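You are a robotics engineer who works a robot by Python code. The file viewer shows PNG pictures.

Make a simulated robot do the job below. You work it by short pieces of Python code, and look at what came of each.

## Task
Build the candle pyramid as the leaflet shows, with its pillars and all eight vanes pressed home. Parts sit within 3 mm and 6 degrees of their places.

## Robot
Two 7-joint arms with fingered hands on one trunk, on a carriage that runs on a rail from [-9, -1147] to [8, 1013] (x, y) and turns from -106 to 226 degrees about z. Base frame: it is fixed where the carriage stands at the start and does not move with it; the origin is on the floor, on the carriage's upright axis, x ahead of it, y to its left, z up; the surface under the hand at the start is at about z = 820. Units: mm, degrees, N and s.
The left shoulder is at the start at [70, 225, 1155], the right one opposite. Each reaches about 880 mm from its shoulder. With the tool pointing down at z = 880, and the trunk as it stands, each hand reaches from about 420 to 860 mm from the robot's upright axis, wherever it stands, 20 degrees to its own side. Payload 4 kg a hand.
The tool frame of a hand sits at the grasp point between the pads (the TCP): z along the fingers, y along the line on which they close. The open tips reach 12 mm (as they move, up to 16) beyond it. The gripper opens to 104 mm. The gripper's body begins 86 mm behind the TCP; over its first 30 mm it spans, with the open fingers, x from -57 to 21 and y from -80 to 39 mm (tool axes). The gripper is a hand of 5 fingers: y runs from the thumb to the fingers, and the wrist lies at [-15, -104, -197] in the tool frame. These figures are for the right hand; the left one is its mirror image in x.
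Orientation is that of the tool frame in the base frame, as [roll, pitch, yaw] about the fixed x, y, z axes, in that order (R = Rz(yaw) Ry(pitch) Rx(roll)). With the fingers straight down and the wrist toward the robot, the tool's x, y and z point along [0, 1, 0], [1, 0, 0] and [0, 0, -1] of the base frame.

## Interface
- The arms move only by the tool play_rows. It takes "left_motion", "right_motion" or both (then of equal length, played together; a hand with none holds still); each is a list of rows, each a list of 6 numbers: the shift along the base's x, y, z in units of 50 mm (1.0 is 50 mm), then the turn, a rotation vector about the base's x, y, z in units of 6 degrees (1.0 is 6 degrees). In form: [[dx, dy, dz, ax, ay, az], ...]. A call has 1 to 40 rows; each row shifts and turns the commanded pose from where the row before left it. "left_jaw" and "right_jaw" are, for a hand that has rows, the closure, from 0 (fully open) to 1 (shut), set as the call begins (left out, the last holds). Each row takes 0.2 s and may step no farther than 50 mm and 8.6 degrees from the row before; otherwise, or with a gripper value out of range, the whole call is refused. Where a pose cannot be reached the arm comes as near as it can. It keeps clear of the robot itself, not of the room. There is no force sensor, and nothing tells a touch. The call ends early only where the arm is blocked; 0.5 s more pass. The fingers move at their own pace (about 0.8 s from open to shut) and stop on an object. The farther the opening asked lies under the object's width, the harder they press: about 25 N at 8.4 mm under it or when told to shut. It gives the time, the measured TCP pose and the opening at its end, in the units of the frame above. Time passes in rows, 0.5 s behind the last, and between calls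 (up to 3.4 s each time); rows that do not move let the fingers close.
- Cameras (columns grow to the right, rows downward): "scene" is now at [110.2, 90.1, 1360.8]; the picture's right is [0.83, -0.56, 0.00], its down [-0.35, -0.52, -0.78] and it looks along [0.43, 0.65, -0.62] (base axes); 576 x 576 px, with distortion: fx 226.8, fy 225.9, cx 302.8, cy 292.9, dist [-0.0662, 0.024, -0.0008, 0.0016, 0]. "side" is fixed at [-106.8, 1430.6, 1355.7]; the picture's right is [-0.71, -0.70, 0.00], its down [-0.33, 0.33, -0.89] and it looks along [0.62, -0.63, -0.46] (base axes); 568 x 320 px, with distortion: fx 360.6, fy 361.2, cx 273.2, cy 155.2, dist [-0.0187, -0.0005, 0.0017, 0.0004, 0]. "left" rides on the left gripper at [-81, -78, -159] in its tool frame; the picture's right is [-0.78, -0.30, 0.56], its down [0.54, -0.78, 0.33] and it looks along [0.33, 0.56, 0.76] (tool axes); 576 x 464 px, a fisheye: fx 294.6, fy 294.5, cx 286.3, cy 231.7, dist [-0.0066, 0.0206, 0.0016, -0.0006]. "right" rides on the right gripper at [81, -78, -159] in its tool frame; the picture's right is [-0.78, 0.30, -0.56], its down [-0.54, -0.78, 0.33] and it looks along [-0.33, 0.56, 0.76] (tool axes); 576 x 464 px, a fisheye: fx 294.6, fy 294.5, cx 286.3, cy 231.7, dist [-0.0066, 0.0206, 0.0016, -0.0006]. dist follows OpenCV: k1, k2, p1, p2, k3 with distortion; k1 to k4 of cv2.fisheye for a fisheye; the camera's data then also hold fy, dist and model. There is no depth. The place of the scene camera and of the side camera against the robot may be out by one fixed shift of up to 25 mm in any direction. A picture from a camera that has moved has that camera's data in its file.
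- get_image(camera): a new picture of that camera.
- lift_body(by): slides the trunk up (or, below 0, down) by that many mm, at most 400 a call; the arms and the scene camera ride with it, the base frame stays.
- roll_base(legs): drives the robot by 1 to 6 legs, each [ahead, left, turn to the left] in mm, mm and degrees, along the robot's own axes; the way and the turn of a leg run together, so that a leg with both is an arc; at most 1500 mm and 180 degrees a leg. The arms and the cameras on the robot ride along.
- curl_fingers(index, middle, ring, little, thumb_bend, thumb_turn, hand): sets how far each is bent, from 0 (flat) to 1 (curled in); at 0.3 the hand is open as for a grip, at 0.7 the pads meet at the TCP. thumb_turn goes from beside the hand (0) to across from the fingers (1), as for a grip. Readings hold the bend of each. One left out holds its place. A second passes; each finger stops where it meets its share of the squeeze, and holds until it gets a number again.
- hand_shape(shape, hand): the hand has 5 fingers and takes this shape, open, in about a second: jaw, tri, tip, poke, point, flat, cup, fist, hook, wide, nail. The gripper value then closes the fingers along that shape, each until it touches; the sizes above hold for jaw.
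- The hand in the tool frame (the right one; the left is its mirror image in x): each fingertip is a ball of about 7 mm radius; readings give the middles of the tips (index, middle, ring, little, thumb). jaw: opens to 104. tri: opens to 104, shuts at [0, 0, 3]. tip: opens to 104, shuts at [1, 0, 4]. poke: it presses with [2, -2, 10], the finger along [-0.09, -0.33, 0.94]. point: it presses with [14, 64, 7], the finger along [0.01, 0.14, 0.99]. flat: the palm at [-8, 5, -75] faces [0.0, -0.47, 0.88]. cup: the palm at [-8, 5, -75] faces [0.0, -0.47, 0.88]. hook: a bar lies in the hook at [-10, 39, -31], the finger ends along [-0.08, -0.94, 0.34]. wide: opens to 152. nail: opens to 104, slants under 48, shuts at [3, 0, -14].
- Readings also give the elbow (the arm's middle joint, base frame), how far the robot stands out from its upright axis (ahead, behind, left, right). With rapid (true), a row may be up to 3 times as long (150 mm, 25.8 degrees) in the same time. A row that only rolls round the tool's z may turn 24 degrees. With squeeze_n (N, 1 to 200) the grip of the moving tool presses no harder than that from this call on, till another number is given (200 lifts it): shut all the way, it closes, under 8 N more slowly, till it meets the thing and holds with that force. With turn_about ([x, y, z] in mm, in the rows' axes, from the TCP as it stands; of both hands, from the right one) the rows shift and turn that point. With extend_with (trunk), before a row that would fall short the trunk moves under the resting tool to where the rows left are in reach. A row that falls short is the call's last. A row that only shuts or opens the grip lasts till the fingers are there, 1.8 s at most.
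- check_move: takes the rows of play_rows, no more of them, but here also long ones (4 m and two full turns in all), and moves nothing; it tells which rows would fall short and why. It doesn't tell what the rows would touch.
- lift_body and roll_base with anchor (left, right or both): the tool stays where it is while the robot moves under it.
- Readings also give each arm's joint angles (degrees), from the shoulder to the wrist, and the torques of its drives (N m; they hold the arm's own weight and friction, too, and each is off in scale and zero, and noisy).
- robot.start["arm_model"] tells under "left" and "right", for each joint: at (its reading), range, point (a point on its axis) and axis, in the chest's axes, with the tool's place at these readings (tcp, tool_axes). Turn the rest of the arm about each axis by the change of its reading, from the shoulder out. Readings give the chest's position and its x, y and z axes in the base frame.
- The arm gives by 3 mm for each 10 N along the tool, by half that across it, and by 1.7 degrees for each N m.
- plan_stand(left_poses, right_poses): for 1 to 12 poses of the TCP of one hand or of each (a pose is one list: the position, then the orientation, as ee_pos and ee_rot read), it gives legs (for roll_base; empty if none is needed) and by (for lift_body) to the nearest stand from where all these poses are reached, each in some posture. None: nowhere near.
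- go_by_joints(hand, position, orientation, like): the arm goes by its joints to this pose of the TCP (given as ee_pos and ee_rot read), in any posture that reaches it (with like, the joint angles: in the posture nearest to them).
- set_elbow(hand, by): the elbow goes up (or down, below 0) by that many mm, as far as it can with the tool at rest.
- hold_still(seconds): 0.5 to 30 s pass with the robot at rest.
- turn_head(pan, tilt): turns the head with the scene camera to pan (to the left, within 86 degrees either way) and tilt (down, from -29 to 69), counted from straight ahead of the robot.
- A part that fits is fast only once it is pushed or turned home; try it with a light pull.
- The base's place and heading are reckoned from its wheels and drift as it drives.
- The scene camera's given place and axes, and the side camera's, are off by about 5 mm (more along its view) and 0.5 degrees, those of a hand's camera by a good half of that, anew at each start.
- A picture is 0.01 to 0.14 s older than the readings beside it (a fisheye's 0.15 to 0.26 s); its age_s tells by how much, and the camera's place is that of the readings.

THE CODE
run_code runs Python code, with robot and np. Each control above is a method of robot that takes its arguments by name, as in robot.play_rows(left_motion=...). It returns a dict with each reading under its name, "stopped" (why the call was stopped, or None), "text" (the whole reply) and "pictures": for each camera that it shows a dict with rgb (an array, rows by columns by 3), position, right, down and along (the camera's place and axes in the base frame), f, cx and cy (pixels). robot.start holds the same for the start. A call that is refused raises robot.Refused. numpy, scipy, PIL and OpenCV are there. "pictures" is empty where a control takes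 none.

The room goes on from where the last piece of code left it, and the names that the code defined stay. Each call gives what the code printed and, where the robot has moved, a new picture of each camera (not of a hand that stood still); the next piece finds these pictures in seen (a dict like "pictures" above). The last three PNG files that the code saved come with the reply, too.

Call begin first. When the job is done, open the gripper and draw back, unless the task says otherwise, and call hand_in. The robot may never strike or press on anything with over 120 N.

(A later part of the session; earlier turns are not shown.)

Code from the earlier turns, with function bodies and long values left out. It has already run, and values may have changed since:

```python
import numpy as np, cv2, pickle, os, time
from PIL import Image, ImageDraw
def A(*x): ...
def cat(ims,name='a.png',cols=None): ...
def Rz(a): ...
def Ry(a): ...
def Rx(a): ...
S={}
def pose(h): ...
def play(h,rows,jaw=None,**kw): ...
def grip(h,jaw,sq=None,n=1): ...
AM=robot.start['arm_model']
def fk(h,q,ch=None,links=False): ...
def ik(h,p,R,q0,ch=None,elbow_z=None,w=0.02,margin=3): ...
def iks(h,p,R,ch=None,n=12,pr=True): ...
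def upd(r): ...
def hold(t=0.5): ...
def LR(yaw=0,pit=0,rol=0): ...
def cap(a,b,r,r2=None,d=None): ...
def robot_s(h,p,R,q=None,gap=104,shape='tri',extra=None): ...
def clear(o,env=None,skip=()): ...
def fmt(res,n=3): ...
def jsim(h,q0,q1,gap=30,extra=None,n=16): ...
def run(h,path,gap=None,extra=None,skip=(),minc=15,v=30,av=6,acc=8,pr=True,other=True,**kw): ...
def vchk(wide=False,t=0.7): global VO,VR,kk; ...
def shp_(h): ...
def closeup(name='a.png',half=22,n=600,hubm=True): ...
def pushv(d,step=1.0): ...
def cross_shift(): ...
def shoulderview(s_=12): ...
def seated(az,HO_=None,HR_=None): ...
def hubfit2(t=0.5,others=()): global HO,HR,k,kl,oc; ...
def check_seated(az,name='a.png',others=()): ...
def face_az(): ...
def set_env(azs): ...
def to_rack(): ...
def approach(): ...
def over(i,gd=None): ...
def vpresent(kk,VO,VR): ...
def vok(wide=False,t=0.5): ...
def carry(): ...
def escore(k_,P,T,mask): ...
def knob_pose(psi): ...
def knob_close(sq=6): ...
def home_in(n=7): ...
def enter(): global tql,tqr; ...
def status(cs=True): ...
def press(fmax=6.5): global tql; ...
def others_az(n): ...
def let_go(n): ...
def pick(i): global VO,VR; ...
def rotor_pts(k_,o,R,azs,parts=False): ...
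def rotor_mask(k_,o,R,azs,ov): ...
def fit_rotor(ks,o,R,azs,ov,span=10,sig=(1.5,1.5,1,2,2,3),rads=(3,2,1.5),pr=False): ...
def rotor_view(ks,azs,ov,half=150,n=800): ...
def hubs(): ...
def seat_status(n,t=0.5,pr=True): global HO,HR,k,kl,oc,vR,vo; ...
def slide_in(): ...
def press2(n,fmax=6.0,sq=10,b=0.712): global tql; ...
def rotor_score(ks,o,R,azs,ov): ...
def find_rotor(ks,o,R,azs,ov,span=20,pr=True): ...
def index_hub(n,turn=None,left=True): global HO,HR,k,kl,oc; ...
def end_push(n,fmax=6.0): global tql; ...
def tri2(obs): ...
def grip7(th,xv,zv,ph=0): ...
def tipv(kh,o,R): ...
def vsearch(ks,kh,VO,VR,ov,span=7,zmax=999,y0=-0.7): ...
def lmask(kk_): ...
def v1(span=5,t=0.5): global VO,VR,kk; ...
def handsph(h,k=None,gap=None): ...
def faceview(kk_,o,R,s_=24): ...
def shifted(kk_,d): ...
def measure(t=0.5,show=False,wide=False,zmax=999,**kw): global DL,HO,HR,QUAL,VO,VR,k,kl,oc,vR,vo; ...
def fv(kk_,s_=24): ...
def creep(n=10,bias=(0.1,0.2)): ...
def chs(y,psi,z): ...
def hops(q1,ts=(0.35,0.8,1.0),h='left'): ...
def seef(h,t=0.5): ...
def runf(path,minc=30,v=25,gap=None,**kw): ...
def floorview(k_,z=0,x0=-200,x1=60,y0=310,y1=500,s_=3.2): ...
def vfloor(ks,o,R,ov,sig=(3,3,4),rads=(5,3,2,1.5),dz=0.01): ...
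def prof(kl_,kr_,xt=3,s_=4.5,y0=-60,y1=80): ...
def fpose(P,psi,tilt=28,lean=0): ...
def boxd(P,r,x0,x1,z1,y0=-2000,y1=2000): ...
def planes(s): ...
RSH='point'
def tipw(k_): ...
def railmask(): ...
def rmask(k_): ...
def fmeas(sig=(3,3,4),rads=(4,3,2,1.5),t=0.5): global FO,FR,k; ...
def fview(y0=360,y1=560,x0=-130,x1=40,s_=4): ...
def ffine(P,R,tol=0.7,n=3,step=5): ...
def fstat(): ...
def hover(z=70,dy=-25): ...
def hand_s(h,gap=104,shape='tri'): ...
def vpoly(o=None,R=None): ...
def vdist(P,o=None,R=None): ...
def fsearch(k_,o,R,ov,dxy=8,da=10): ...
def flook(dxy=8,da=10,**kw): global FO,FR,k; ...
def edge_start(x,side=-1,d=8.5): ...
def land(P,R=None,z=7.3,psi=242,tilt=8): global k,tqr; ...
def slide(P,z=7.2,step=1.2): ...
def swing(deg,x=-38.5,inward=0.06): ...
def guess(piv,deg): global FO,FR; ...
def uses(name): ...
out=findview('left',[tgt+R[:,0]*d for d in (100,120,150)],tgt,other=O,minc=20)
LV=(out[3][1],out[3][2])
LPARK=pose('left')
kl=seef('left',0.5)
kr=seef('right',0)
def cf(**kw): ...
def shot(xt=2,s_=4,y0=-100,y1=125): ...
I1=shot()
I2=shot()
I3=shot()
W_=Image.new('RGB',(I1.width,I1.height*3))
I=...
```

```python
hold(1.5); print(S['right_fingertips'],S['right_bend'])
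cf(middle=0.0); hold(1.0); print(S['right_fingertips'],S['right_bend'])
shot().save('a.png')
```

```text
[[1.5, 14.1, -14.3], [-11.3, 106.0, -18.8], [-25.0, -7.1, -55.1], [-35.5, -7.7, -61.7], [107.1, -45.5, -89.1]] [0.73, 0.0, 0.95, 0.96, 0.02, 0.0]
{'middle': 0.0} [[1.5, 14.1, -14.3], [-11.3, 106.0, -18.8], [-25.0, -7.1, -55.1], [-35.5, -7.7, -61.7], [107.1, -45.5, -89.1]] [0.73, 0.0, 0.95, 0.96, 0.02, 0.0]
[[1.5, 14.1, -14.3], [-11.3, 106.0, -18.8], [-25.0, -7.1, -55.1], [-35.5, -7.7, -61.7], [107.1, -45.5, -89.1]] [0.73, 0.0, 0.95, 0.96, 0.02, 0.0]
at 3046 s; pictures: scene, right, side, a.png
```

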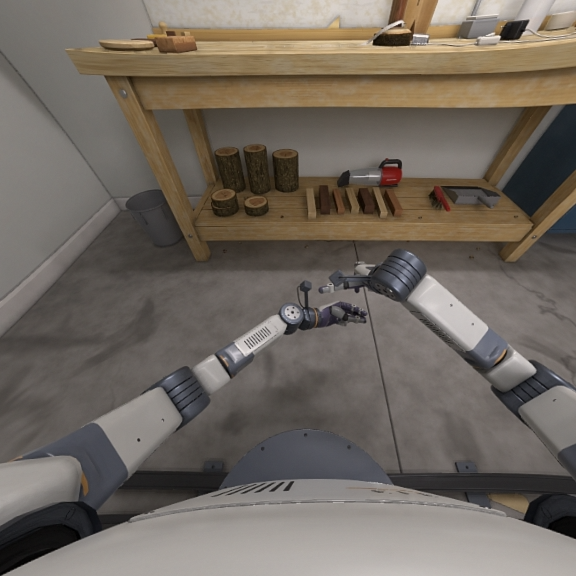

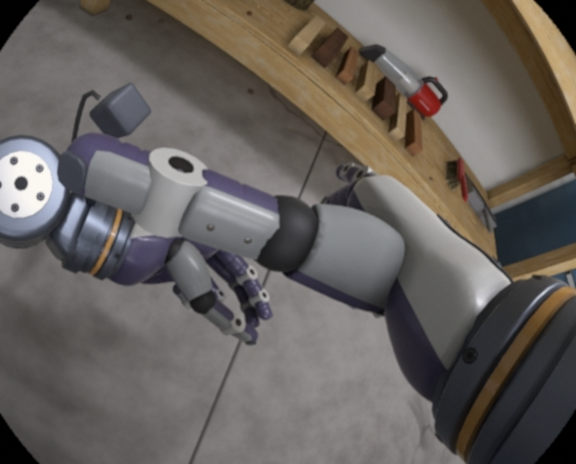

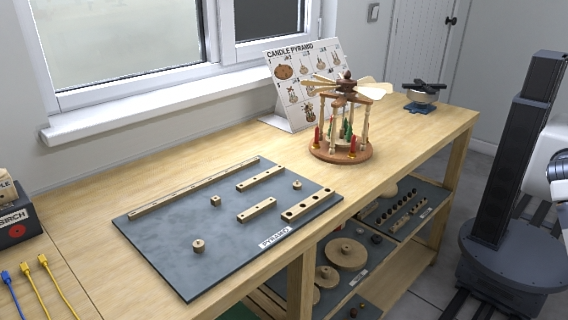

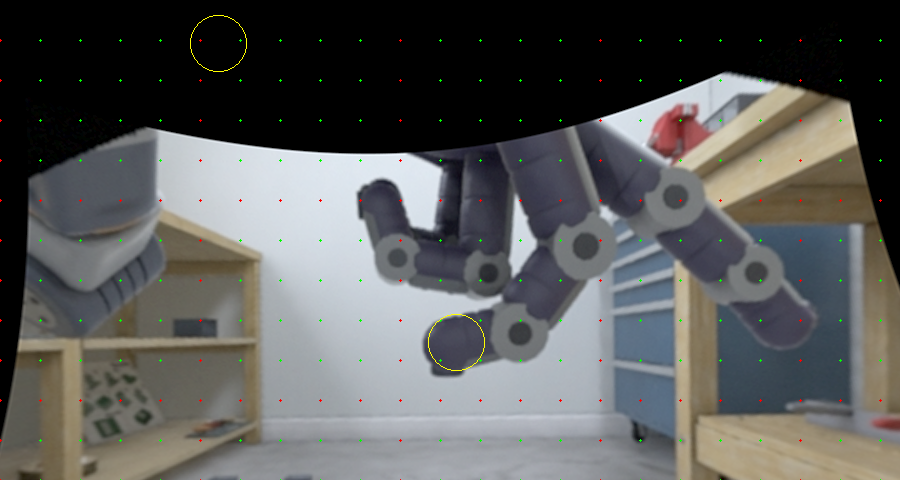

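```python
def cfw(n=4,**kw):
    r=cf(**kw)
    for i in range(n):
        a=A(S['right_fingertips']); hold(0.5)
        if np.abs(A(S['right_fingertips'])-a).max()<0.3: break
    print('  ->',S['right_fingertips'],S['right_bend']); return r
cfw(thumb_turn=0.5,thumb_bend=0.5); cfw(thumb_bend=1.0); cfw(thumb_turn=1.0)
shot().save('a.png')
```

```text
{'thumb_turn': 0.5, 'thumb_bend': 0.5} [[1.5, 14.1, -14.3], [-11.3, 106.0, -18.8], [-25.0, -7.1, -55.1], [-36.4, -7.9, -61.8], [71.7, -30.0, -21.3]] [0.73, 0.0, 0.95, 0.96, 0.51, 0.47]
  -> [[1.5, 14.1, -14.3], [-11.3, 106.0, -18.8], [-25.0, -7.1, -55.1], [-36.4, -7.9, -61.8], [66.6, -30.8, -15.8]] [0.73, 0.0, 0.95, 0.96, 0.51, 0.54]
{'thumb_bend': 1.0} [[1.5, 14.1, -14.3], [-11.3, 106.0, -18.8], [-25.0, -7.1, -55.1], [-35.5, -8.5, -62.6], [31.1, 37.3, -38.4]] [0.73, 0.0, 0.95, 0.96, 1.0, 0.19]
  -> [[1.5, 14.1, -14.3], [-11.3, 106.0, -18.8], [-25.0, -7.1, -55.1], [-35.5, -8.5, -62.6], [36.0, 39.0, -44.7]] [0.73, 0.0, 0.95, 0.96, 1.0, 0.18]
{'thumb_turn': 1.0} [[1.5, 14.1, -14.3], [-11.3, 106.0, -18.8], [-25.0, -7.1, -55.1], [-35.5, -8.5, -62.6], [36.0, 39.0, -44.7]] [0.73, 0.0, 0.95, 0.96, 1.0, 0.19]
  -> [[1.5, 14.1, -14.3], [-11.3, 106.0, -18.8], [-25.0, -7.1, -55.1], [-35.5, -8.5, -62.6], [36.3, 40.0, -44.0]] [0.73, 0.0, 0.95, 0.96, 1.0, 0.19]
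at 3055 s; pictures: scene, right, side, a.png
```

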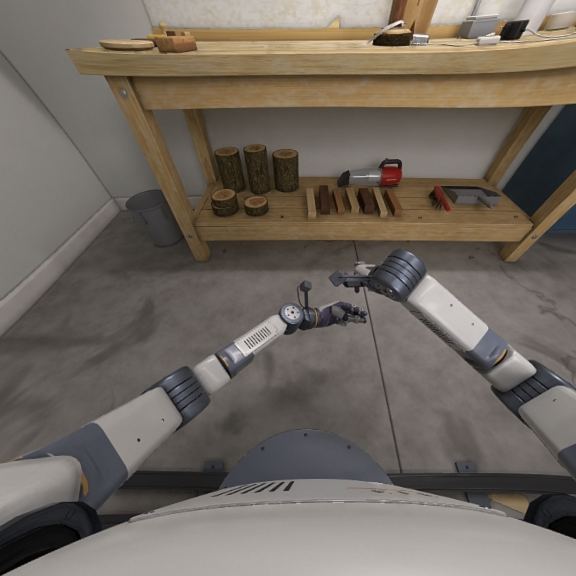

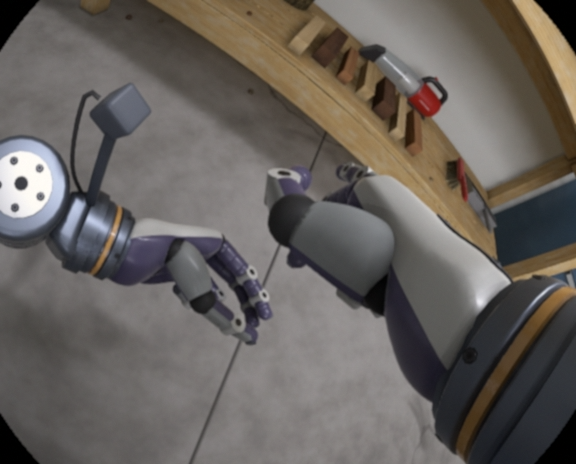

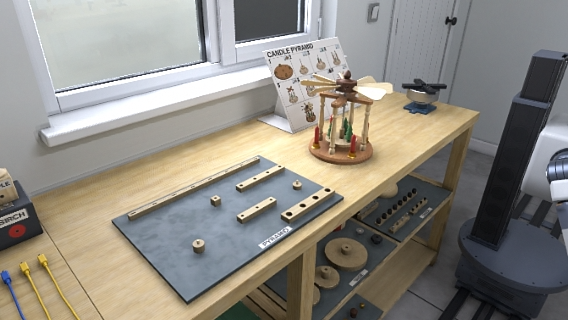

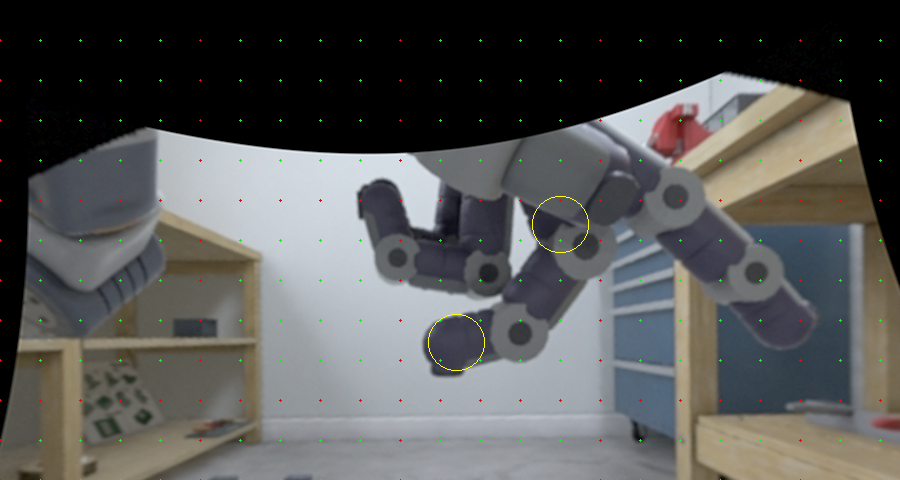

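```python
cfw(thumb_turn=1.0,thumb_bend=0.3); cfw(thumb_turn=1.0,thumb_bend=1.0)
shot().save('a.png')
```

```text
{'thumb_turn': 1.0, 'thumb_bend': 0.3} [[1.5, 14.1, -14.3], [-11.3, 106.0, -18.8], [-25.0, -7.1, -55.1], [-37.4, -8.7, -61.4], [85.9, -47.3, -33.7]] [0.73, 0.0, 0.95, 0.96, 0.33, 0.35]
  -> [[1.5, 14.1, -14.3], [-11.3, 106.0, -18.8], [-25.0, -7.1, -55.1], [-36.2, -7.4, -61.3], [-0.1, -60.0, 0.6]] [0.73, 0.0, 0.95, 0.96, 0.35, 0.97]
{'thumb_turn': 1.0, 'thumb_bend': 1.0} [[1.5, 21.2, -13.9], [-11.3, 106.0, -18.8], [-25.0, -7.1, -55.1], [-36.2, -7.4, -61.3], [6.1, 12.5, -11.4]] [0.7, 0.0, 0.95, 0.96, 0.84, 1.0]
  -> [[0.5, 24.5, -11.8], [-11.3, 106.0, -18.8], [-25.0, -7.1, -55.1], [-36.2, -7.4, -61.3], [8.9, 18.3, -12.8]] [0.67, 0.0, 0.95, 0.96, 0.82, 1.0]
at 3062 s; pictures: scene, right, side, a.png
```

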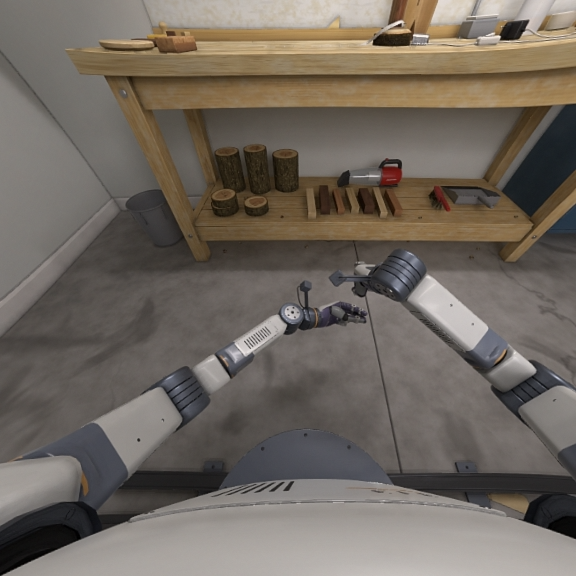

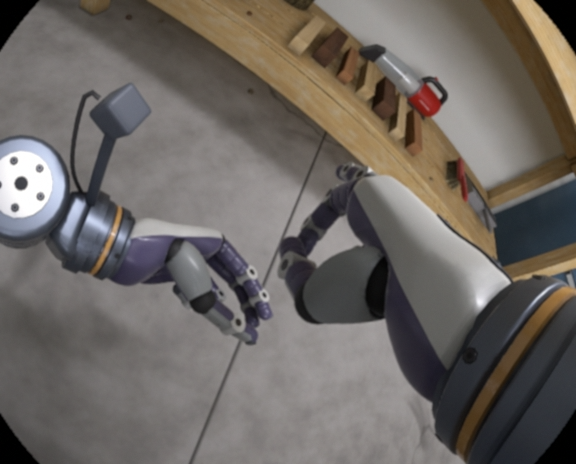

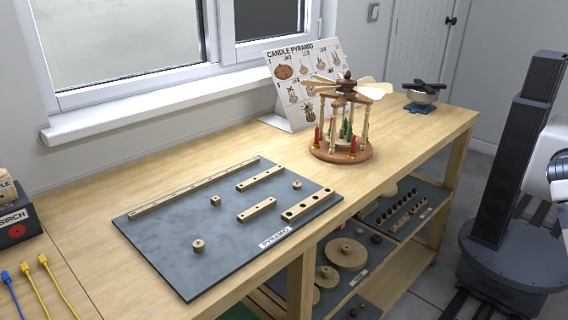

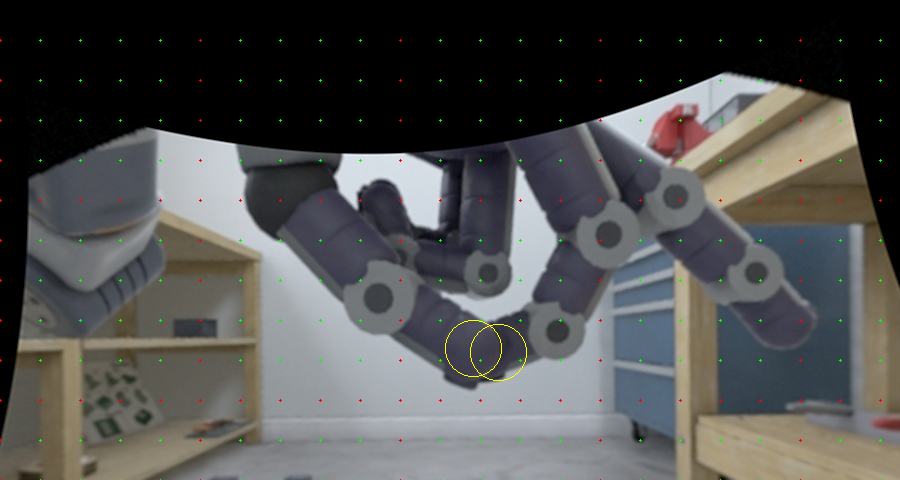

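```python
cfw(thumb_turn=1.0,thumb_bend=0.3)
def scoop_shape(c=0.58):
    upd(robot.hand_shape(shape='nail',hand='right')); hold(1.0); grip('right',c,sq=25); hold(0.5); print(S['right_fingertips'])
    cfw(thumb_bend=0.0,middle=0.0,ring=1.0,little=1.0,n=8)
scoop_shape()
shot().save('a.png')
```

```text
{'thumb_turn': 1.0, 'thumb_bend': 0.3} [[2.8, 15.2, -13.3], [-11.3, 106.0, -18.8], [-25.0, -7.1, -55.1], [-36.2, -7.4, -61.3], [0.6, -55.4, 3.5]] [0.73, 0.0, 0.95, 0.96, 0.32, 0.98]
  -> [[2.8, 15.2, -13.3], [-11.3, 106.0, -18.8], [-25.0, -7.1, -55.1], [-36.2, -7.4, -61.3], [-0.3, -58.3, 2.2]] [0.73, 0.0, 0.95, 0.96, 0.33, 0.97]
[[1.6, 27.4, -14.2], [-8.8, -3.2, -47.2], [-25.0, -7.1, -55.1], [-36.7, -7.1, -61.6], [1.6, -30.1, -14.5]]
{'thumb_bend': 0.0, 'middle': 0.0, 'ring': 1.0, 'little': 1.0} [[1.1, 30.1, -14.5], [-10.1, 8.7, -21.8], [-24.8, -10.1, -62.0], [-36.6, -10.3, -66.9], [-19.0, -59.9, -5.7]] [0.62, 0.77, 0.99, 1.0, 0.02, 1.0]
  -> [[0.7, 28.6, -14.1], [-11.0, 102.5, -15.7], [-24.8, -10.1, -62.0], [-36.6, -10.3, -66.9], [-20.9, -73.6, -9.2]] [0.63, 0.03, 0.99, 1.0, 0.03, 1.0]
at 3074 s; pictures: scene, right, side, a.png
```

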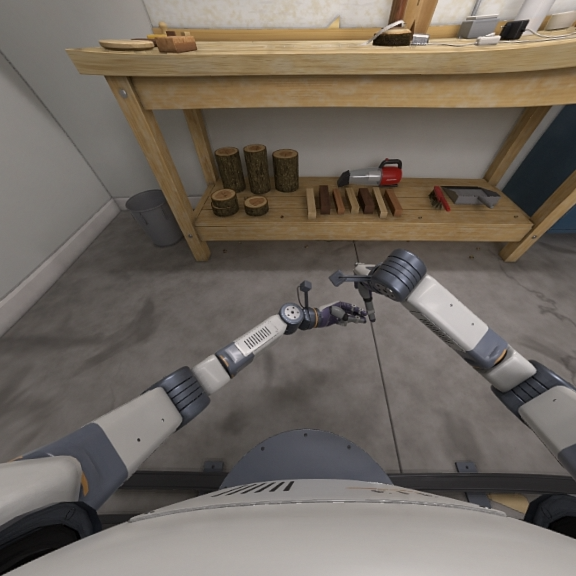

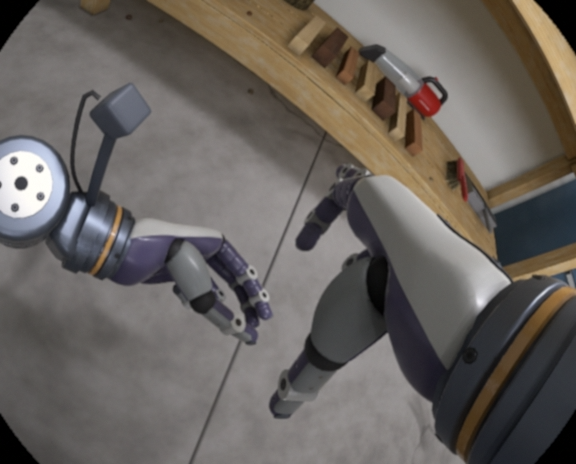

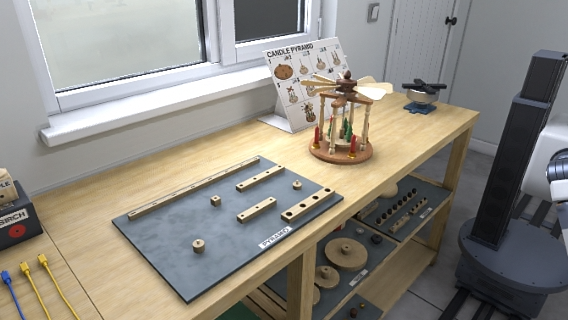

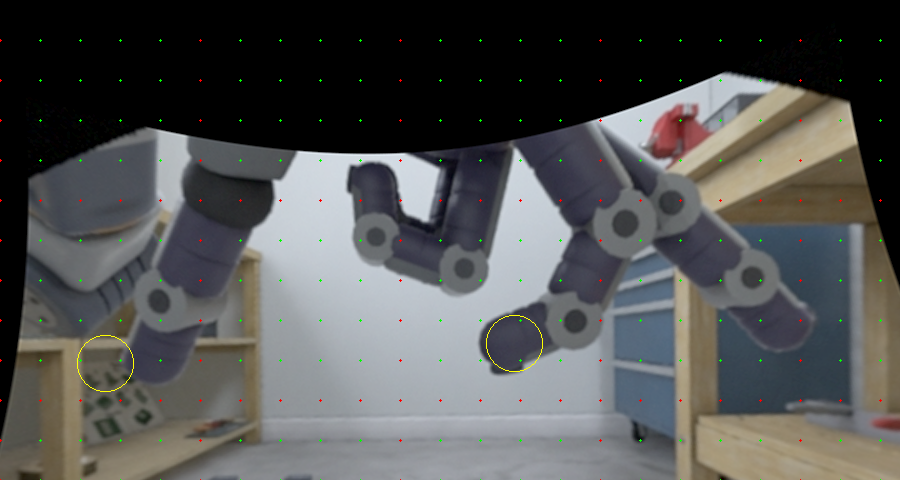

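```python
grip_sq=lambda s_: play('right',[[0]*6],None,squeeze_n=s_)
grip_sq(8); print(S['right_shape'],S['right_fingertips'])
cfw(middle=0.0); cfw(middle=0.45); cfw(middle=0.55); cfw(middle=0.6); I1=shot(xt=-5,y0=-80,y1=90)
cfw(index=0.3); cfw(index=0.6); cfw(thumb_bend=0.4); I2=shot(xt=-2,y0=-80,y1=90)
W_=Image.new('RGB',(I1.width*2,I1.height))
for i,I in enumerate((I1,I2)): W_.paste(I,(i*I1.width,0))
W_.save('a.png')
```

```text
fingers [[0.7, 28.6, -14.1], [-11.5, 104.9, -17.9], [-24.8, -10.1, -62.0], [-36.6, -10.3, -66.9], [-20.9, -73.6, -9.2]]
{'middle': 0.0} [[0.7, 28.6, -14.1], [-10.7, 106.5, -21.1], [-24.8, -10.1, -62.0], [-36.6, -10.3, -66.9], [-20.9, -73.6, -9.2]] [0.63, 0.0, 0.99, 1.0, 0.03, 1.0]
  -> [[0.7, 28.6, -14.1], [-11.3, 106.1, -19.5], [-24.8, -10.1, -62.0], [-36.6, -10.3, -66.9], [-20.9, -73.6, -9.2]] [0.63, 0.0, 0.99, 1.0, 0.03, 1.0]
{'middle': 0.45} [[0.7, 28.6, -14.1], [-12.4, 90.1, -5.5], [-24.8, -10.1, -62.0], [-36.6, -10.3, -66.9], [-20.9, -73.6, -9.2]] [0.63, 0.11, 0.99, 1.0, 0.03, 1.0]
  -> [[2.8, 27.7, -13.9], [-11.9, 59.6, 8.8], [-24.8, -10.1, -62.0], [-36.6, -10.3, -66.9], [-20.9, -73.6, -9.2]] [0.64, 0.29, 0.99, 1.0, 0.03, 1.0]
{'middle': 0.55} [[2.8, 27.7, -13.9], [-11.6, 39.4, 9.1], [-24.8, -10.1, -62.0], [-36.6, -10.3, -66.9], [-20.9, -73.6, -9.2]] [0.63, 0.44, 0.99, 1.0, 0.03, 1.0]
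  -> [[2.8, 27.7, -13.9], [-10.9, 29.0, 3.8], [-24.8, -10.1, -62.0], [-36.6, -10.3, -66.9], [-20.9, -73.6, -9.2]] [0.64, 0.54, 0.99, 1.0, 0.02, 1.0]
{'middle': 0.6} [[2.8, 27.7, -13.9], [-11.5, 21.5, 3.8], [-24.8, -10.1, -62.0], [-36.6, -10.3, -66.9], [-20.9, -73.6, -9.2]] [0.64, 0.58, 0.99, 1.0, 0.02, 1.0]
  -> [[2.8, 27.7, -13.9], [-10.7, 19.7, 3.5], [-24.8, -10.1, -62.0], [-36.6, -10.3, -66.9], [-20.9, -73.6, -9.2]] [0.64, 0.59, 0.99, 1.0, 0.02, 1.0]
{'index': 0.3} [[5.6, 21.3, -10.1], [-10.7, 19.7, 3.5], [-24.8, -10.1, -62.0], [-36.6, -10.3, -66.9], [-20.9, -73.6, -9.2]] [0.7, 0.6, 0.99, 1.0, 0.02, 1.0]
  -> [[6.3, 18.9, -4.8], [-10.7, 19.7, 3.5], [-24.8, -10.1, -62.0], [-36.6, -10.3, -66.9], [-20.9, -73.6, -9.2]] [0.68, 0.6, 0.99, 1.0, 0.02, 1.0]
{'index': 0.6} [[6.1, 13.3, -4.3], [-10.7, 19.7, 3.5], [-24.8, -10.1, -62.0], [-36.6, -10.3, -66.9], [-20.9, -73.6, -9.2]] [0.71, 0.6, 0.99, 1.0, 0.02, 1.0]
  -> [[5.1, 13.4, 0.3], [-10.7, 19.7, 3.5], [-24.8, -10.1, -62.0], [-36.6, -10.3, -66.9], [-20.9, -73.6, -9.2]] [0.7, 0.6, 0.99, 1.0, 0.02, 1.0]
{'thumb_bend': 0.4} [[5.9, 18.7, 4.2], [-10.7, 19.7, 3.5], [-24.8, -10.1, -62.0], [-36.6, -10.3, -66.9], [-16.9, -48.0, 1.0]] [0.61, 0.6, 0.99, 1.0, 0.38, 1.0]
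  -> [[5.8, 20.1, 4.2], [-10.7, 19.7, 3.5], [-24.8, -10.1, -62.0], [-36.6, -10.3, -66.9], [-15.7, -44.6, 1.0]] [0.59, 0.6, 0.99, 1.0, 0.4, 1.0]
at 3096 s; pictures: scene, right, side, a.png
```

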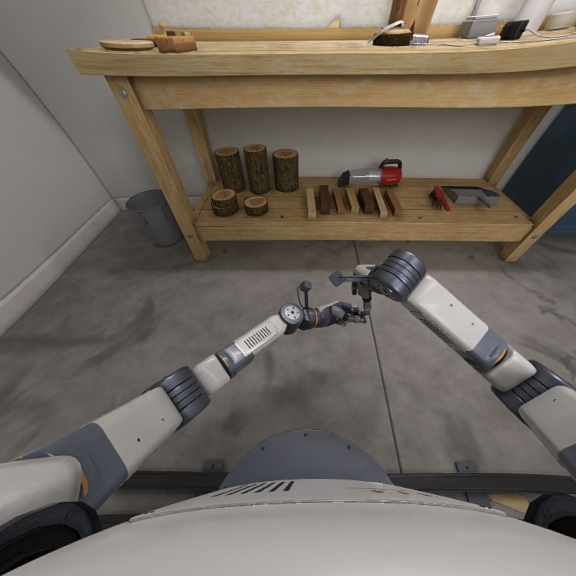

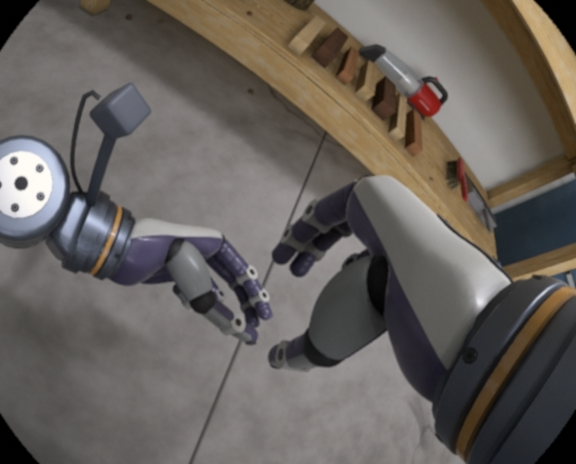

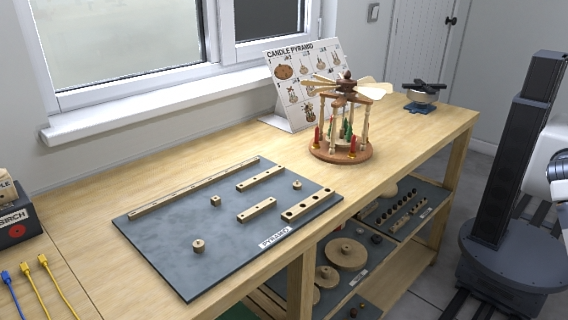

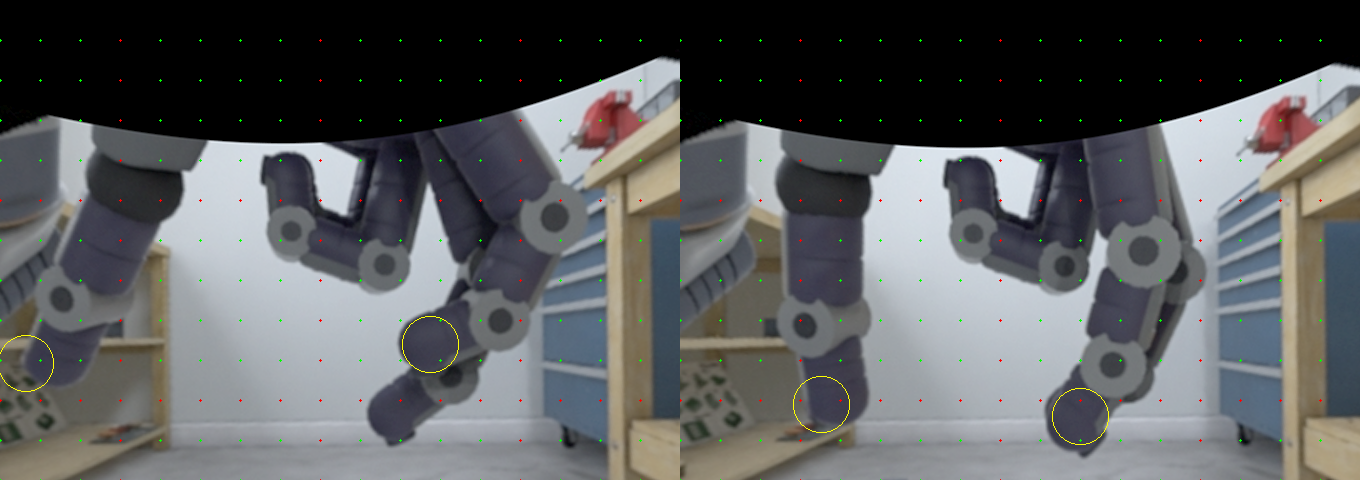

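```python
for b in (0.55,0.65,0.72,0.78): cfw(thumb_bend=b)
scoop_shape(); cfw(middle=0.0); 
grip_sq(12); cfw(middle=0.58,n=10)
cf(index=0.0)
for i in range(6): hold(0.5); print(S['right_fingertips'][:2])
cf(index=0.55)
for i in range(6): hold(0.5); print(S['right_fingertips'][:2])
```

```text
{'thumb_bend': 0.55} [[5.8, 20.1, 4.2], [-10.7, 19.7, 3.5], [-24.8, -10.1, -62.0], [-36.6, -10.3, -66.9], [-11.8, -25.9, 1.4]] [0.59, 0.6, 0.99, 1.0, 0.55, 1.0]
  -> [[5.8, 20.1, 4.2], [-10.7, 19.7, 3.5], [-24.8, -10.1, -62.0], [-36.6, -10.3, -66.9], [-11.8, -25.5, 2.2]] [0.59, 0.6, 0.99, 1.0, 0.57, 1.0]
{'thumb_bend': 0.65} [[5.8, 20.1, 4.2], [-10.7, 19.7, 3.5], [-24.8, -10.1, -62.0], [-36.6, -10.3, -66.9], [-9.3, -12.5, 1.3]] [0.59, 0.6, 0.99, 1.0, 0.66, 1.0]
  -> [[5.8, 20.1, 4.2], [-10.7, 19.7, 3.5], [-24.8, -10.1, -62.0], [-36.6, -10.3, -66.9], [-9.3, -12.5, 1.3]] [0.59, 0.6, 0.99, 1.0, 0.66, 1.0]
{'thumb_bend': 0.72} [[5.8, 20.1, 4.2], [-10.7, 19.7, 3.5], [-24.8, -10.1, -62.0], [-36.6, -10.3, -66.9], [-8.1, -3.0, 0.3]] [0.59, 0.6, 0.99, 1.0, 0.71, 1.0]
  -> [[5.8, 20.1, 4.2], [-10.7, 19.7, 3.5], [-24.8, -10.1, -62.0], [-36.6, -10.3, -66.9], [-8.1, -3.0, 0.3]] [0.59, 0.6, 0.99, 1.0, 0.71, 1.0]
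{'thumb_bend': 0.78} [[5.8, 20.1, 4.2], [-10.7, 19.7, 3.5], [-24.8, -10.1, -62.0], [-36.6, -10.3, -66.9], [-3.7, 9.5, -4.3]] [0.59, 0.6, 0.99, 1.0, 0.78, 1.0]
  -> [[5.8, 20.1, 4.2], [-10.7, 19.7, 3.5], [-24.8, -10.1, -62.0], [-36.6, -10.3, -66.9], [-3.7, 9.5, -4.3]] [0.59, 0.6, 0.99, 1.0, 0.78, 1.0]
[[0.8, 29.2, -13.9], [-8.6, -4.4, -46.3], [-24.7, -7.5, -56.4], [-36.0, -7.9, -61.7], [1.5, -29.3, -15.4]]
{'thumb_bend': 0.0, 'middle': 0.0, 'ring': 1.0, 'little': 1.0} [[2.0, 31.1, -14.5], [-9.7, 7.6, -22.0], [-24.8, -10.5, -61.7], [-36.6, -10.4, -66.8], [-18.7, -60.6, -5.4]] [0.61, 0.78, 1.0, 1.0, 0.03, 1.0]
  -> [[1.0, 29.5, -14.5], [-10.0, 102.8, -16.4], [-24.8, -10.5, -61.7], [-36.6, -10.4, -66.8], [-20.7, -72.1, -7.9]] [0.62, 0.03, 1.0, 1.0, 0.09, 1.0]
{'middle': 0.0} [[1.0, 29.5, -14.5], [-9.9, 107.2, -19.8], [-24.8, -10.5, -61.7], [-36.6, -10.4, -66.8], [-20.7, -72.1, -7.9]] [0.62, 0.0, 1.0, 1.0, 0.08, 1.0]
  -> [[1.0, 29.5, -14.5], [-10.6, 105.7, -20.1], [-24.8, -10.5, -61.7], [-36.6, -10.4, -66.8], [-20.7, -72.1, -7.9]] [0.62, 0.0, 1.0, 1.0, 0.07, 1.0]
{'middle': 0.58} [[1.6, 29.1, -14.2], [-12.1, 82.8, -1.0], [-24.8, -10.5, -61.7], [-36.6, -10.4, -66.8], [-20.7, -72.1, -7.9]] [0.63, 0.15, 1.0, 1.0, 0.06, 1.0]
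  -> [[2.1, 27.9, -13.9], [-10.5, 24.4, 3.5], [-24.8, -10.5, -61.7], [-36.6, -10.4, -66.8], [-21.2, -73.3, -8.4]] [0.63, 0.57, 1.0, 1.0, 0.05, 1.0]
{'index': 0.0} [[7.6, 42.3, -7.8], [-10.5, 24.4, 3.5], [-24.8, -10.5, -61.7], [-36.6, -10.4, -66.8], [-21.2, -73.3, -8.4]] [0.48, 0.57, 1.0, 1.0, 0.05, 1.0]
[[10.1, 53.2, -8.1], [-10.5, 24.4, 3.5]]
[[10.3, 64.4, -10.1], [-10.5, 24.4, 3.5]]
[[10.1, 73.9, -13.0], [-10.5, 24.4, 3.5]]
[[9.7, 77.9, -14.5], [-10.5, 24.4, 3.5]]
[[10.9, 81.7, -15.1], [-10.5, 24.4, 3.5]]
[[11.1, 87.7, -17.4], [-10.5, 24.4, 3.5]]
{'index': 0.55} [[7.5, 66.2, -3.2], [-10.5, 24.4, 3.5], [-24.8, -10.5, -61.7], [-36.6, -10.4, -66.8], [-21.2, -73.3, -8.4]] [0.27, 0.57, 1.0, 1.0, 0.04, 1.0]
[[7.7, 55.5, 1.0], [-10.5, 24.4, 3.5]]
[[7.6, 42.4, 3.8], [-10.5, 24.4, 3.5]]
[[5.1, 34.3, 3.7], [-10.5, 24.4, 3.5]]
[[6.0, 26.6, 3.7], [-10.5, 24.4, 3.5]]
[[5.5, 25.6, 4.7], [-10.5, 24.4, 3.5]]
[[5.5, 25.6, 4.7], [-10.5, 24.4, 3.5]]
at 3130 s; pictures: scene, right, side
```

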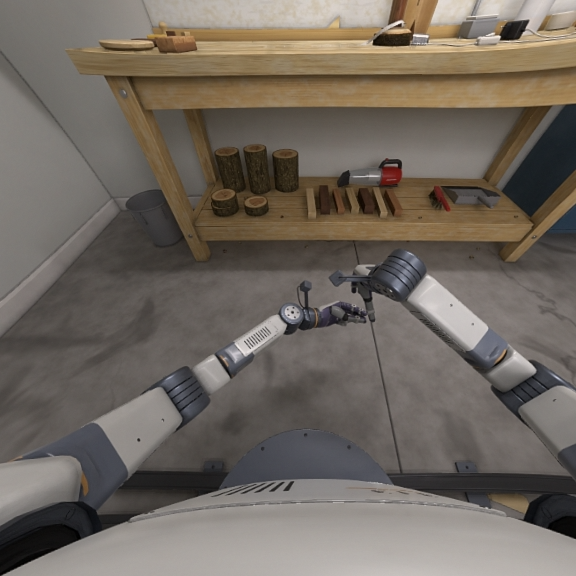

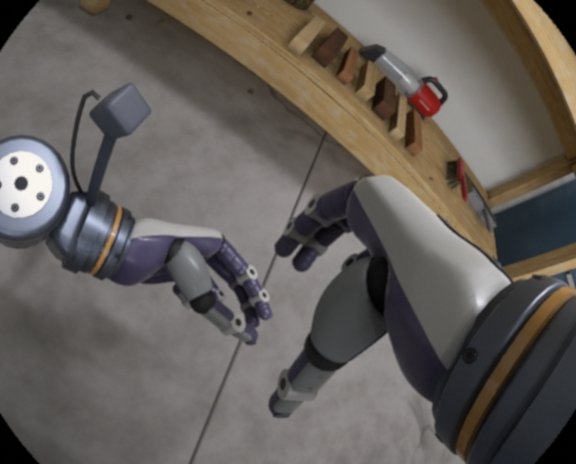

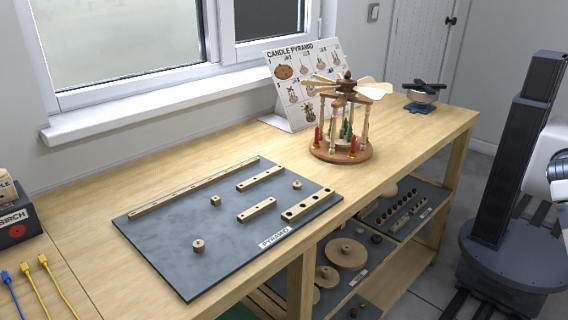

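```python
hand_s2=hand_s
def hand_s(h,gap=104,shape='tri'):
    o=hand_s2(h,gap,shape)
    if h=='right' and RSH=='scoop':
        ch=lambda L:np.vstack([cap(a[:3],b[:3],a[3],b[3]) for a,b in zip(L[:-1],L[1:])])
        o['fing']=ch([(1,29,-14,7.3),(2,45,-20,7.5),(4,57,-45,8.5),(6,31,-86,10)])
        o['mid']=ch([(-11,106,-20,7),(-11,90,-32,7.3),(-10.5,73,-53,8.3),(-10,33,-86,10)])
        o['ring']=np.vstack([ch([(-26,28,-86,9),(-26,16,-37,7.8),(-25,-10,-45,7),(-25,-10,-62,7)]),ch([(-42,28,-86,9),(-40,14,-44,7.8),(-38,-9,-51,7),(-37,-10,-67,7)])])
        o['thumb']=ch([(-21,-73,-9,7.3),(-15,-66,-26,9.5),(-7,-52,-56,12),(3,-35,-95,18)])
    return o
RSH='scoop'
NT=A(1,29.3,-14.3)
def spose(P,tau=2.5,lean=4,psi=90):
    R=Rz(psi-90)@Ry(-lean)@LR(90)@Rx(tau); return A(P)-R@NT,R
p,R=spose(A(-62,497,7.5)); print(np.round(R,2))
print(fmt(clear(robot_s('right',p,R,None,45,'tri')),10))
keys=[spose(A(-62,500,7.5)),spose(A(-60,468,80),8,0),spose(A(-58,435,100),25,0)]
print(S['chest position'],S['robot x, y, heading'],np.round(chs(-175,180.5,757)[0]))
for by in (-175,-240,-300):
  for cz in (560,620):
    ch=(A(-1.4+0*by,by,cz),Rz(180.5)); o=iks('right',*keys[0],ch=ch,pr=False); print('base',by,'chest',cz)
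    for q,mg,pts in o[:3]:
        s_='   '+str(np.round(q))+' mg %.0f elb %s'%(mg,np.round(pts[3]))
        for kp in keys[1:]:
            q,e,a,L=ik('right',*kp,q,ch); rg=np.array(AM['right']['range']); s_+=' | %s %.0f'%(np.round(q),e+a)
        print(s_)
```

```text
[[-1.    0.    0.07]
 [ 0.    1.   -0.04]
 [-0.07 -0.04 -1.  ]]
fing-floor -0; thumb-floor 1; fing-rail 3; mid-floor 4; ring-strip 6; thumb-strip 9; thumb-rail 13; thumb-sleeper 15; palm-rail 17; mid-rail 18
[-1.2, -174.8, 753.8] [-0.8, -175.3, -179.4] [  -8. -175.  757.]
base -175 chest 560
   [-29.   4.  62.  92.   4. -54.  35.] mg 27 elb [ 80.  92. 259.] | [-35.   2.  66. 108.  17. -69.  34.] 0 | [-37.   8.  69. 109.  31. -89.  33.] 0
   [-42.  14.  47.  92.   7. -52.  57.] mg 24 elb [136. 146. 309.] | [-52.  12.  53. 108.  22. -62.  55.] 0 | [-57.  18.  57. 109.  44. -74.  51.] 0
   [-60.  35.  26.  92.  10. -48.  94.] mg 6 elb [151. 255. 408.] | [-59.  18.  48. 108.  23. -59.  65.] 0 | [-58.  19.  56. 109.  45. -73.  52.] 0
base -175 chest 620
   [-36.  13.  45.  79.   3. -44.  58.] mg 30 elb [106. 144. 346.] | [-47.  11.  48.  98.  17. -55.  55.] 0 | [-52.  18.  51. 100.  40. -67.  50.] 0
   [-26.   6.  60.  79.   1. -44.  38.] mg 29 elb [ 62. 101. 312.] | [-34.   2.  62.  98.  14. -59.  35.] 0 | [-37.   8.  63. 100.  29. -78.  33.] 0
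   [-50.  63. -19.  79.   5. -40. 143.] mg 16 elb [ 34. 351. 503.] | [-50.  85. -32.  91.  30. -34. 143.] 39 | [  49.  101. -137.  100.    4.  -15.  168.] 0
base -240 chest 560
   [-26.  14.  65.  80.   8. -52.  31.] mg 37 elb [ 59.  84. 262.] | [-32.  11.  69.  96.  20. -68.  30.] 0 | [-34.  17.  72.  96.  33. -87.  28.] 0
   [-39.  22.  50.  80.  14. -49.  51.] mg 27 elb [109. 126. 309.] | [-49.  20.  56.  96.  27. -60.  49.] 0 | [-53.  25.  60.  96.  48. -74.  44.] 0
   [-56.  82. -29.  80.   7. -29. 163.] mg 9 elb [-37. 320. 512.] | [  49.  104. -133.   96.    3.  -25.  166.] 0 | [  22.  107. -111.   96.   23.   -2.  151.] 0
base -240 chest 620
   [-23.  16.  61.  66.   6. -42.  34.] mg 39 elb [ 40.  95. 318.] | [-31.  12.  65.  86.  18. -58.  31.] 0 | [-34.  17.  66.  87.  32. -77.  29.] 0
   [-32.  22.  47.  66.  10. -40.  51.] mg 34 elb [ 76. 127. 349.] | [-43.  19.  52.  86.  24. -53.  49.] 0 | [-49.  25.  54.  87.  44. -67.  43.] 0
   [-42.  66. -28.  66.  11. -28. 140.] mg 24 elb [  8. 292. 499.] | [-61.  84. -24.  82.  18. -25. 155.] 23 | [  47.   99. -136.   87.   12.   -3.  162.] 0
base -300 chest 560
   [-23.  24.  66.  65.  12. -48.  27.] mg 43 elb [ 36.  79. 276.] | [-30.  21.  71.  83.  22. -65.  26.] 0 | [-32.  26.  73.  82.  33. -85.  24.] 0
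   [-34.  30.  51.  65.  20. -45.  44.] mg 32 elb [ 76. 109. 316.] | [-45.  27.  59.  83.  32. -58.  43.] 0 | [-50.  33.  62.  82.  50. -73.  37.] 0
   [-53.  50.  21.  65.  31. -33.  83.] mg 13 elb [ 83. 192. 419.] | [-42.  26.  61.  83.  30. -60.  40.] 0 | [-46.  31.  64.  82.  47. -76.  35.] 0
base -300 chest 620
   [-26.  32.  47.  49.  17. -34.  43.] mg 40 elb [ 37. 116. 361.] | [-40.  27.  53.  73.  29. -50.  42.] 0 | [-44.  33.  55.  73.  48. -65.  35.] 0
   [-28.  66. -41.  49.  25. -16. 129.] mg 38 elb [-17. 230. 480.] | [-49.  84. -36.  69.  27. -11. 147.] 14 | [-40.  93. -59.  73.  50.  11. 134.] 0
   [ -9.  70. -79.  49.  12. -13. 163.] mg 9 elb [-60. 237. 487.] | [-29.  86. -61.  71.  15. -13. 163.] 11 | [ -8.  93. -89.  73.  42.  10. 141.] 0
at 3130 s; pictures: none, as the robot has not moved
```

```python
RSH=None
run('left',[(LV[0]+A(0,-100,0),LV[1]),(A(-510,-300,345),LV[1]),LPARK],minc=25,pr=False)
RSH='scoop'
scoop_shape(); cfw(middle=0.0,thumb_bend=0.0)
r=upd(robot.roll_base(legs=[[0,65,0]])); print(r['stopped'],S['robot x, y, heading'],S['chest position'])
HV=spose(A(-62,490,200))
q1,e,a,L=ik('right',*HV,A(-35,20,50,75,10,-45,51)); print(np.round(q1),e,a,np.round(L[3]))
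q0=A(S['right_joint angles']); print(fmt(jsim('right',q0,q1),4))
for t in np.linspace(0,1,7): print(round(t,2),np.round(fk('right',q0+t*(q1-q0))[0]))
```

```text
[[1.0, 29.7, -13.6], [-9.1, -3.3, -47.1], [-25.9, -7.5, -55.7], [-37.1, -8.0, -61.3], [1.6, -30.1, -15.0]]
{'thumb_bend': 0.0, 'middle': 0.0, 'ring': 1.0, 'little': 1.0} [[1.2, 29.8, -13.9], [-9.8, 8.0, -21.9], [-24.0, -9.2, -62.5], [-35.7, -9.2, -66.6], [-19.2, -59.6, -5.9]] [0.62, 0.77, 1.0, 1.0, 0.02, 1.0]
  -> [[0.9, 29.9, -14.7], [-10.9, 105.8, -18.7], [-24.0, -9.2, -62.5], [-35.7, -9.2, -66.6], [-20.9, -73.8, -9.3]] [0.63, 0.0, 1.0, 1.0, 0.03, 1.0]
{'middle': 0.0, 'thumb_bend': 0.0} [[0.9, 29.9, -14.7], [-11.7, 106.5, -19.8], [-24.0, -9.2, -62.5], [-35.7, -9.2, -66.6], [-20.9, -73.8, -9.3]] [0.63, 0.0, 1.0, 1.0, 0.03, 1.0]
  -> [[0.9, 29.9, -14.7], [-11.7, 106.5, -19.8], [-24.0, -9.2, -62.5], [-35.7, -9.2, -66.6], [-20.9, -73.8, -9.3]] [0.63, 0.0, 1.0, 1.0, 0.03, 1.0]
None [-0.9, -241.5, -179.4] [-2.1, -238.4, 752.2]
[-38.  19.  51.  82.  12. -50.  50.] 0.005109724521171772 0.0002429252477720263 [110. 114. 497.]
elbow-table 88; upper-table 102; elbow-table 111; upper-table 125
0.0 [-519.  -96.  433.]
0.17 [-540.  -44.  393.]
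0.33 [-534.   37.  336.]
0.5 [-487.  140.  269.]
0.67 [-391.  254.  208.]
0.83 [-244.  365.  174.]
1.0 [-60. 460. 187.]
at 3149 s; pictures: scene, right, left, side
```

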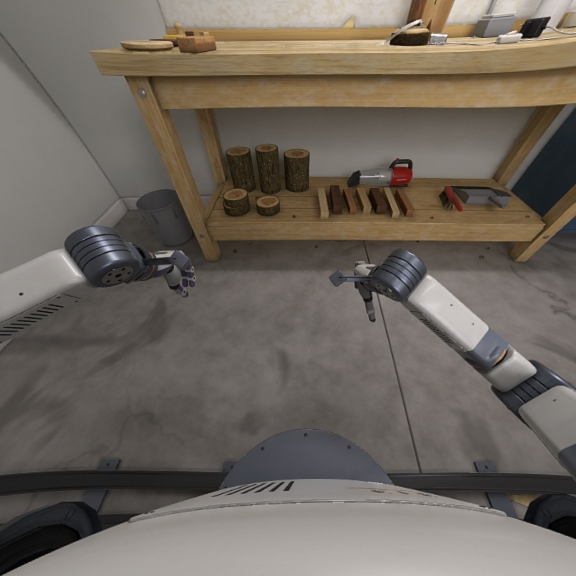

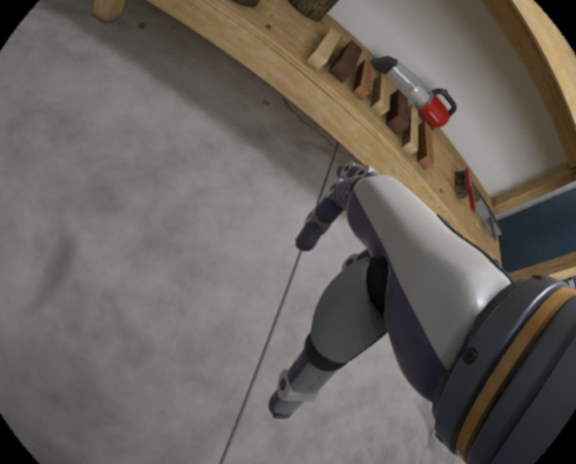

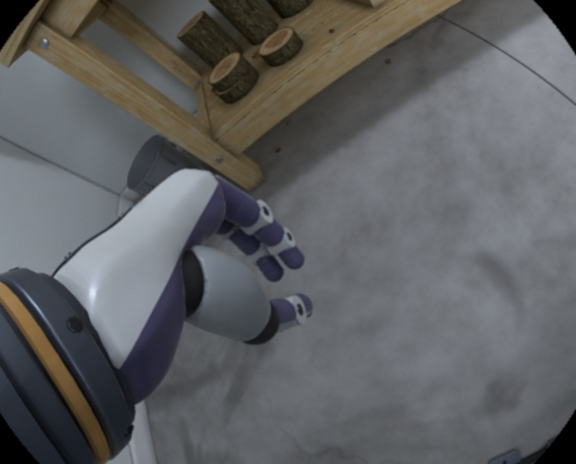

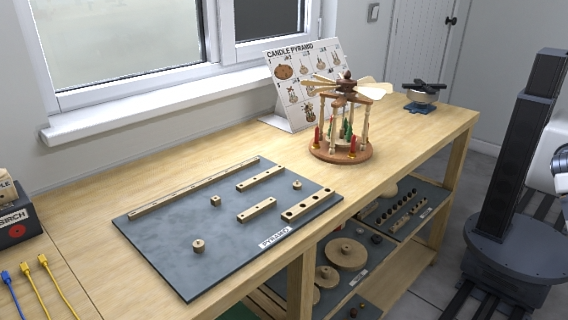

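```python
ok=hops(q1,(0.35,0.7,1.0),'right')
if ok:
    r=upd(robot.lift_body(by=-125)); print(S['chest position'],S['right_joint angles'],np.round(pose('right')[0]))
    k=seef('right',0.5); print(np.round(tipw(k),1),np.round(k['position']))
    fview(y0=360,y1=580).save('a.png')
```

```text
0.35 [6.7, 27.8, -8.6, 106.0, 17.4, -77.1, 48.7] 89.9
0.7 [-17.1, 22.8, 23.8, 92.7, 14.6, -62.5, 49.0] 90.0
1.0 [-38.2, 18.9, 51.5, 81.9, 12.4, -49.8, 49.6] 90.0
[-1.2, -238.6, 628.8] [-37.7, 18.5, 51.9, 82.1, 12.0, -50.0, 49.1] [-59. 459.  63.]
[-61.3 489.9  76.2] [-151.  387.  218.]
at 3157 s; pictures: scene, right, left, side, a.png
```

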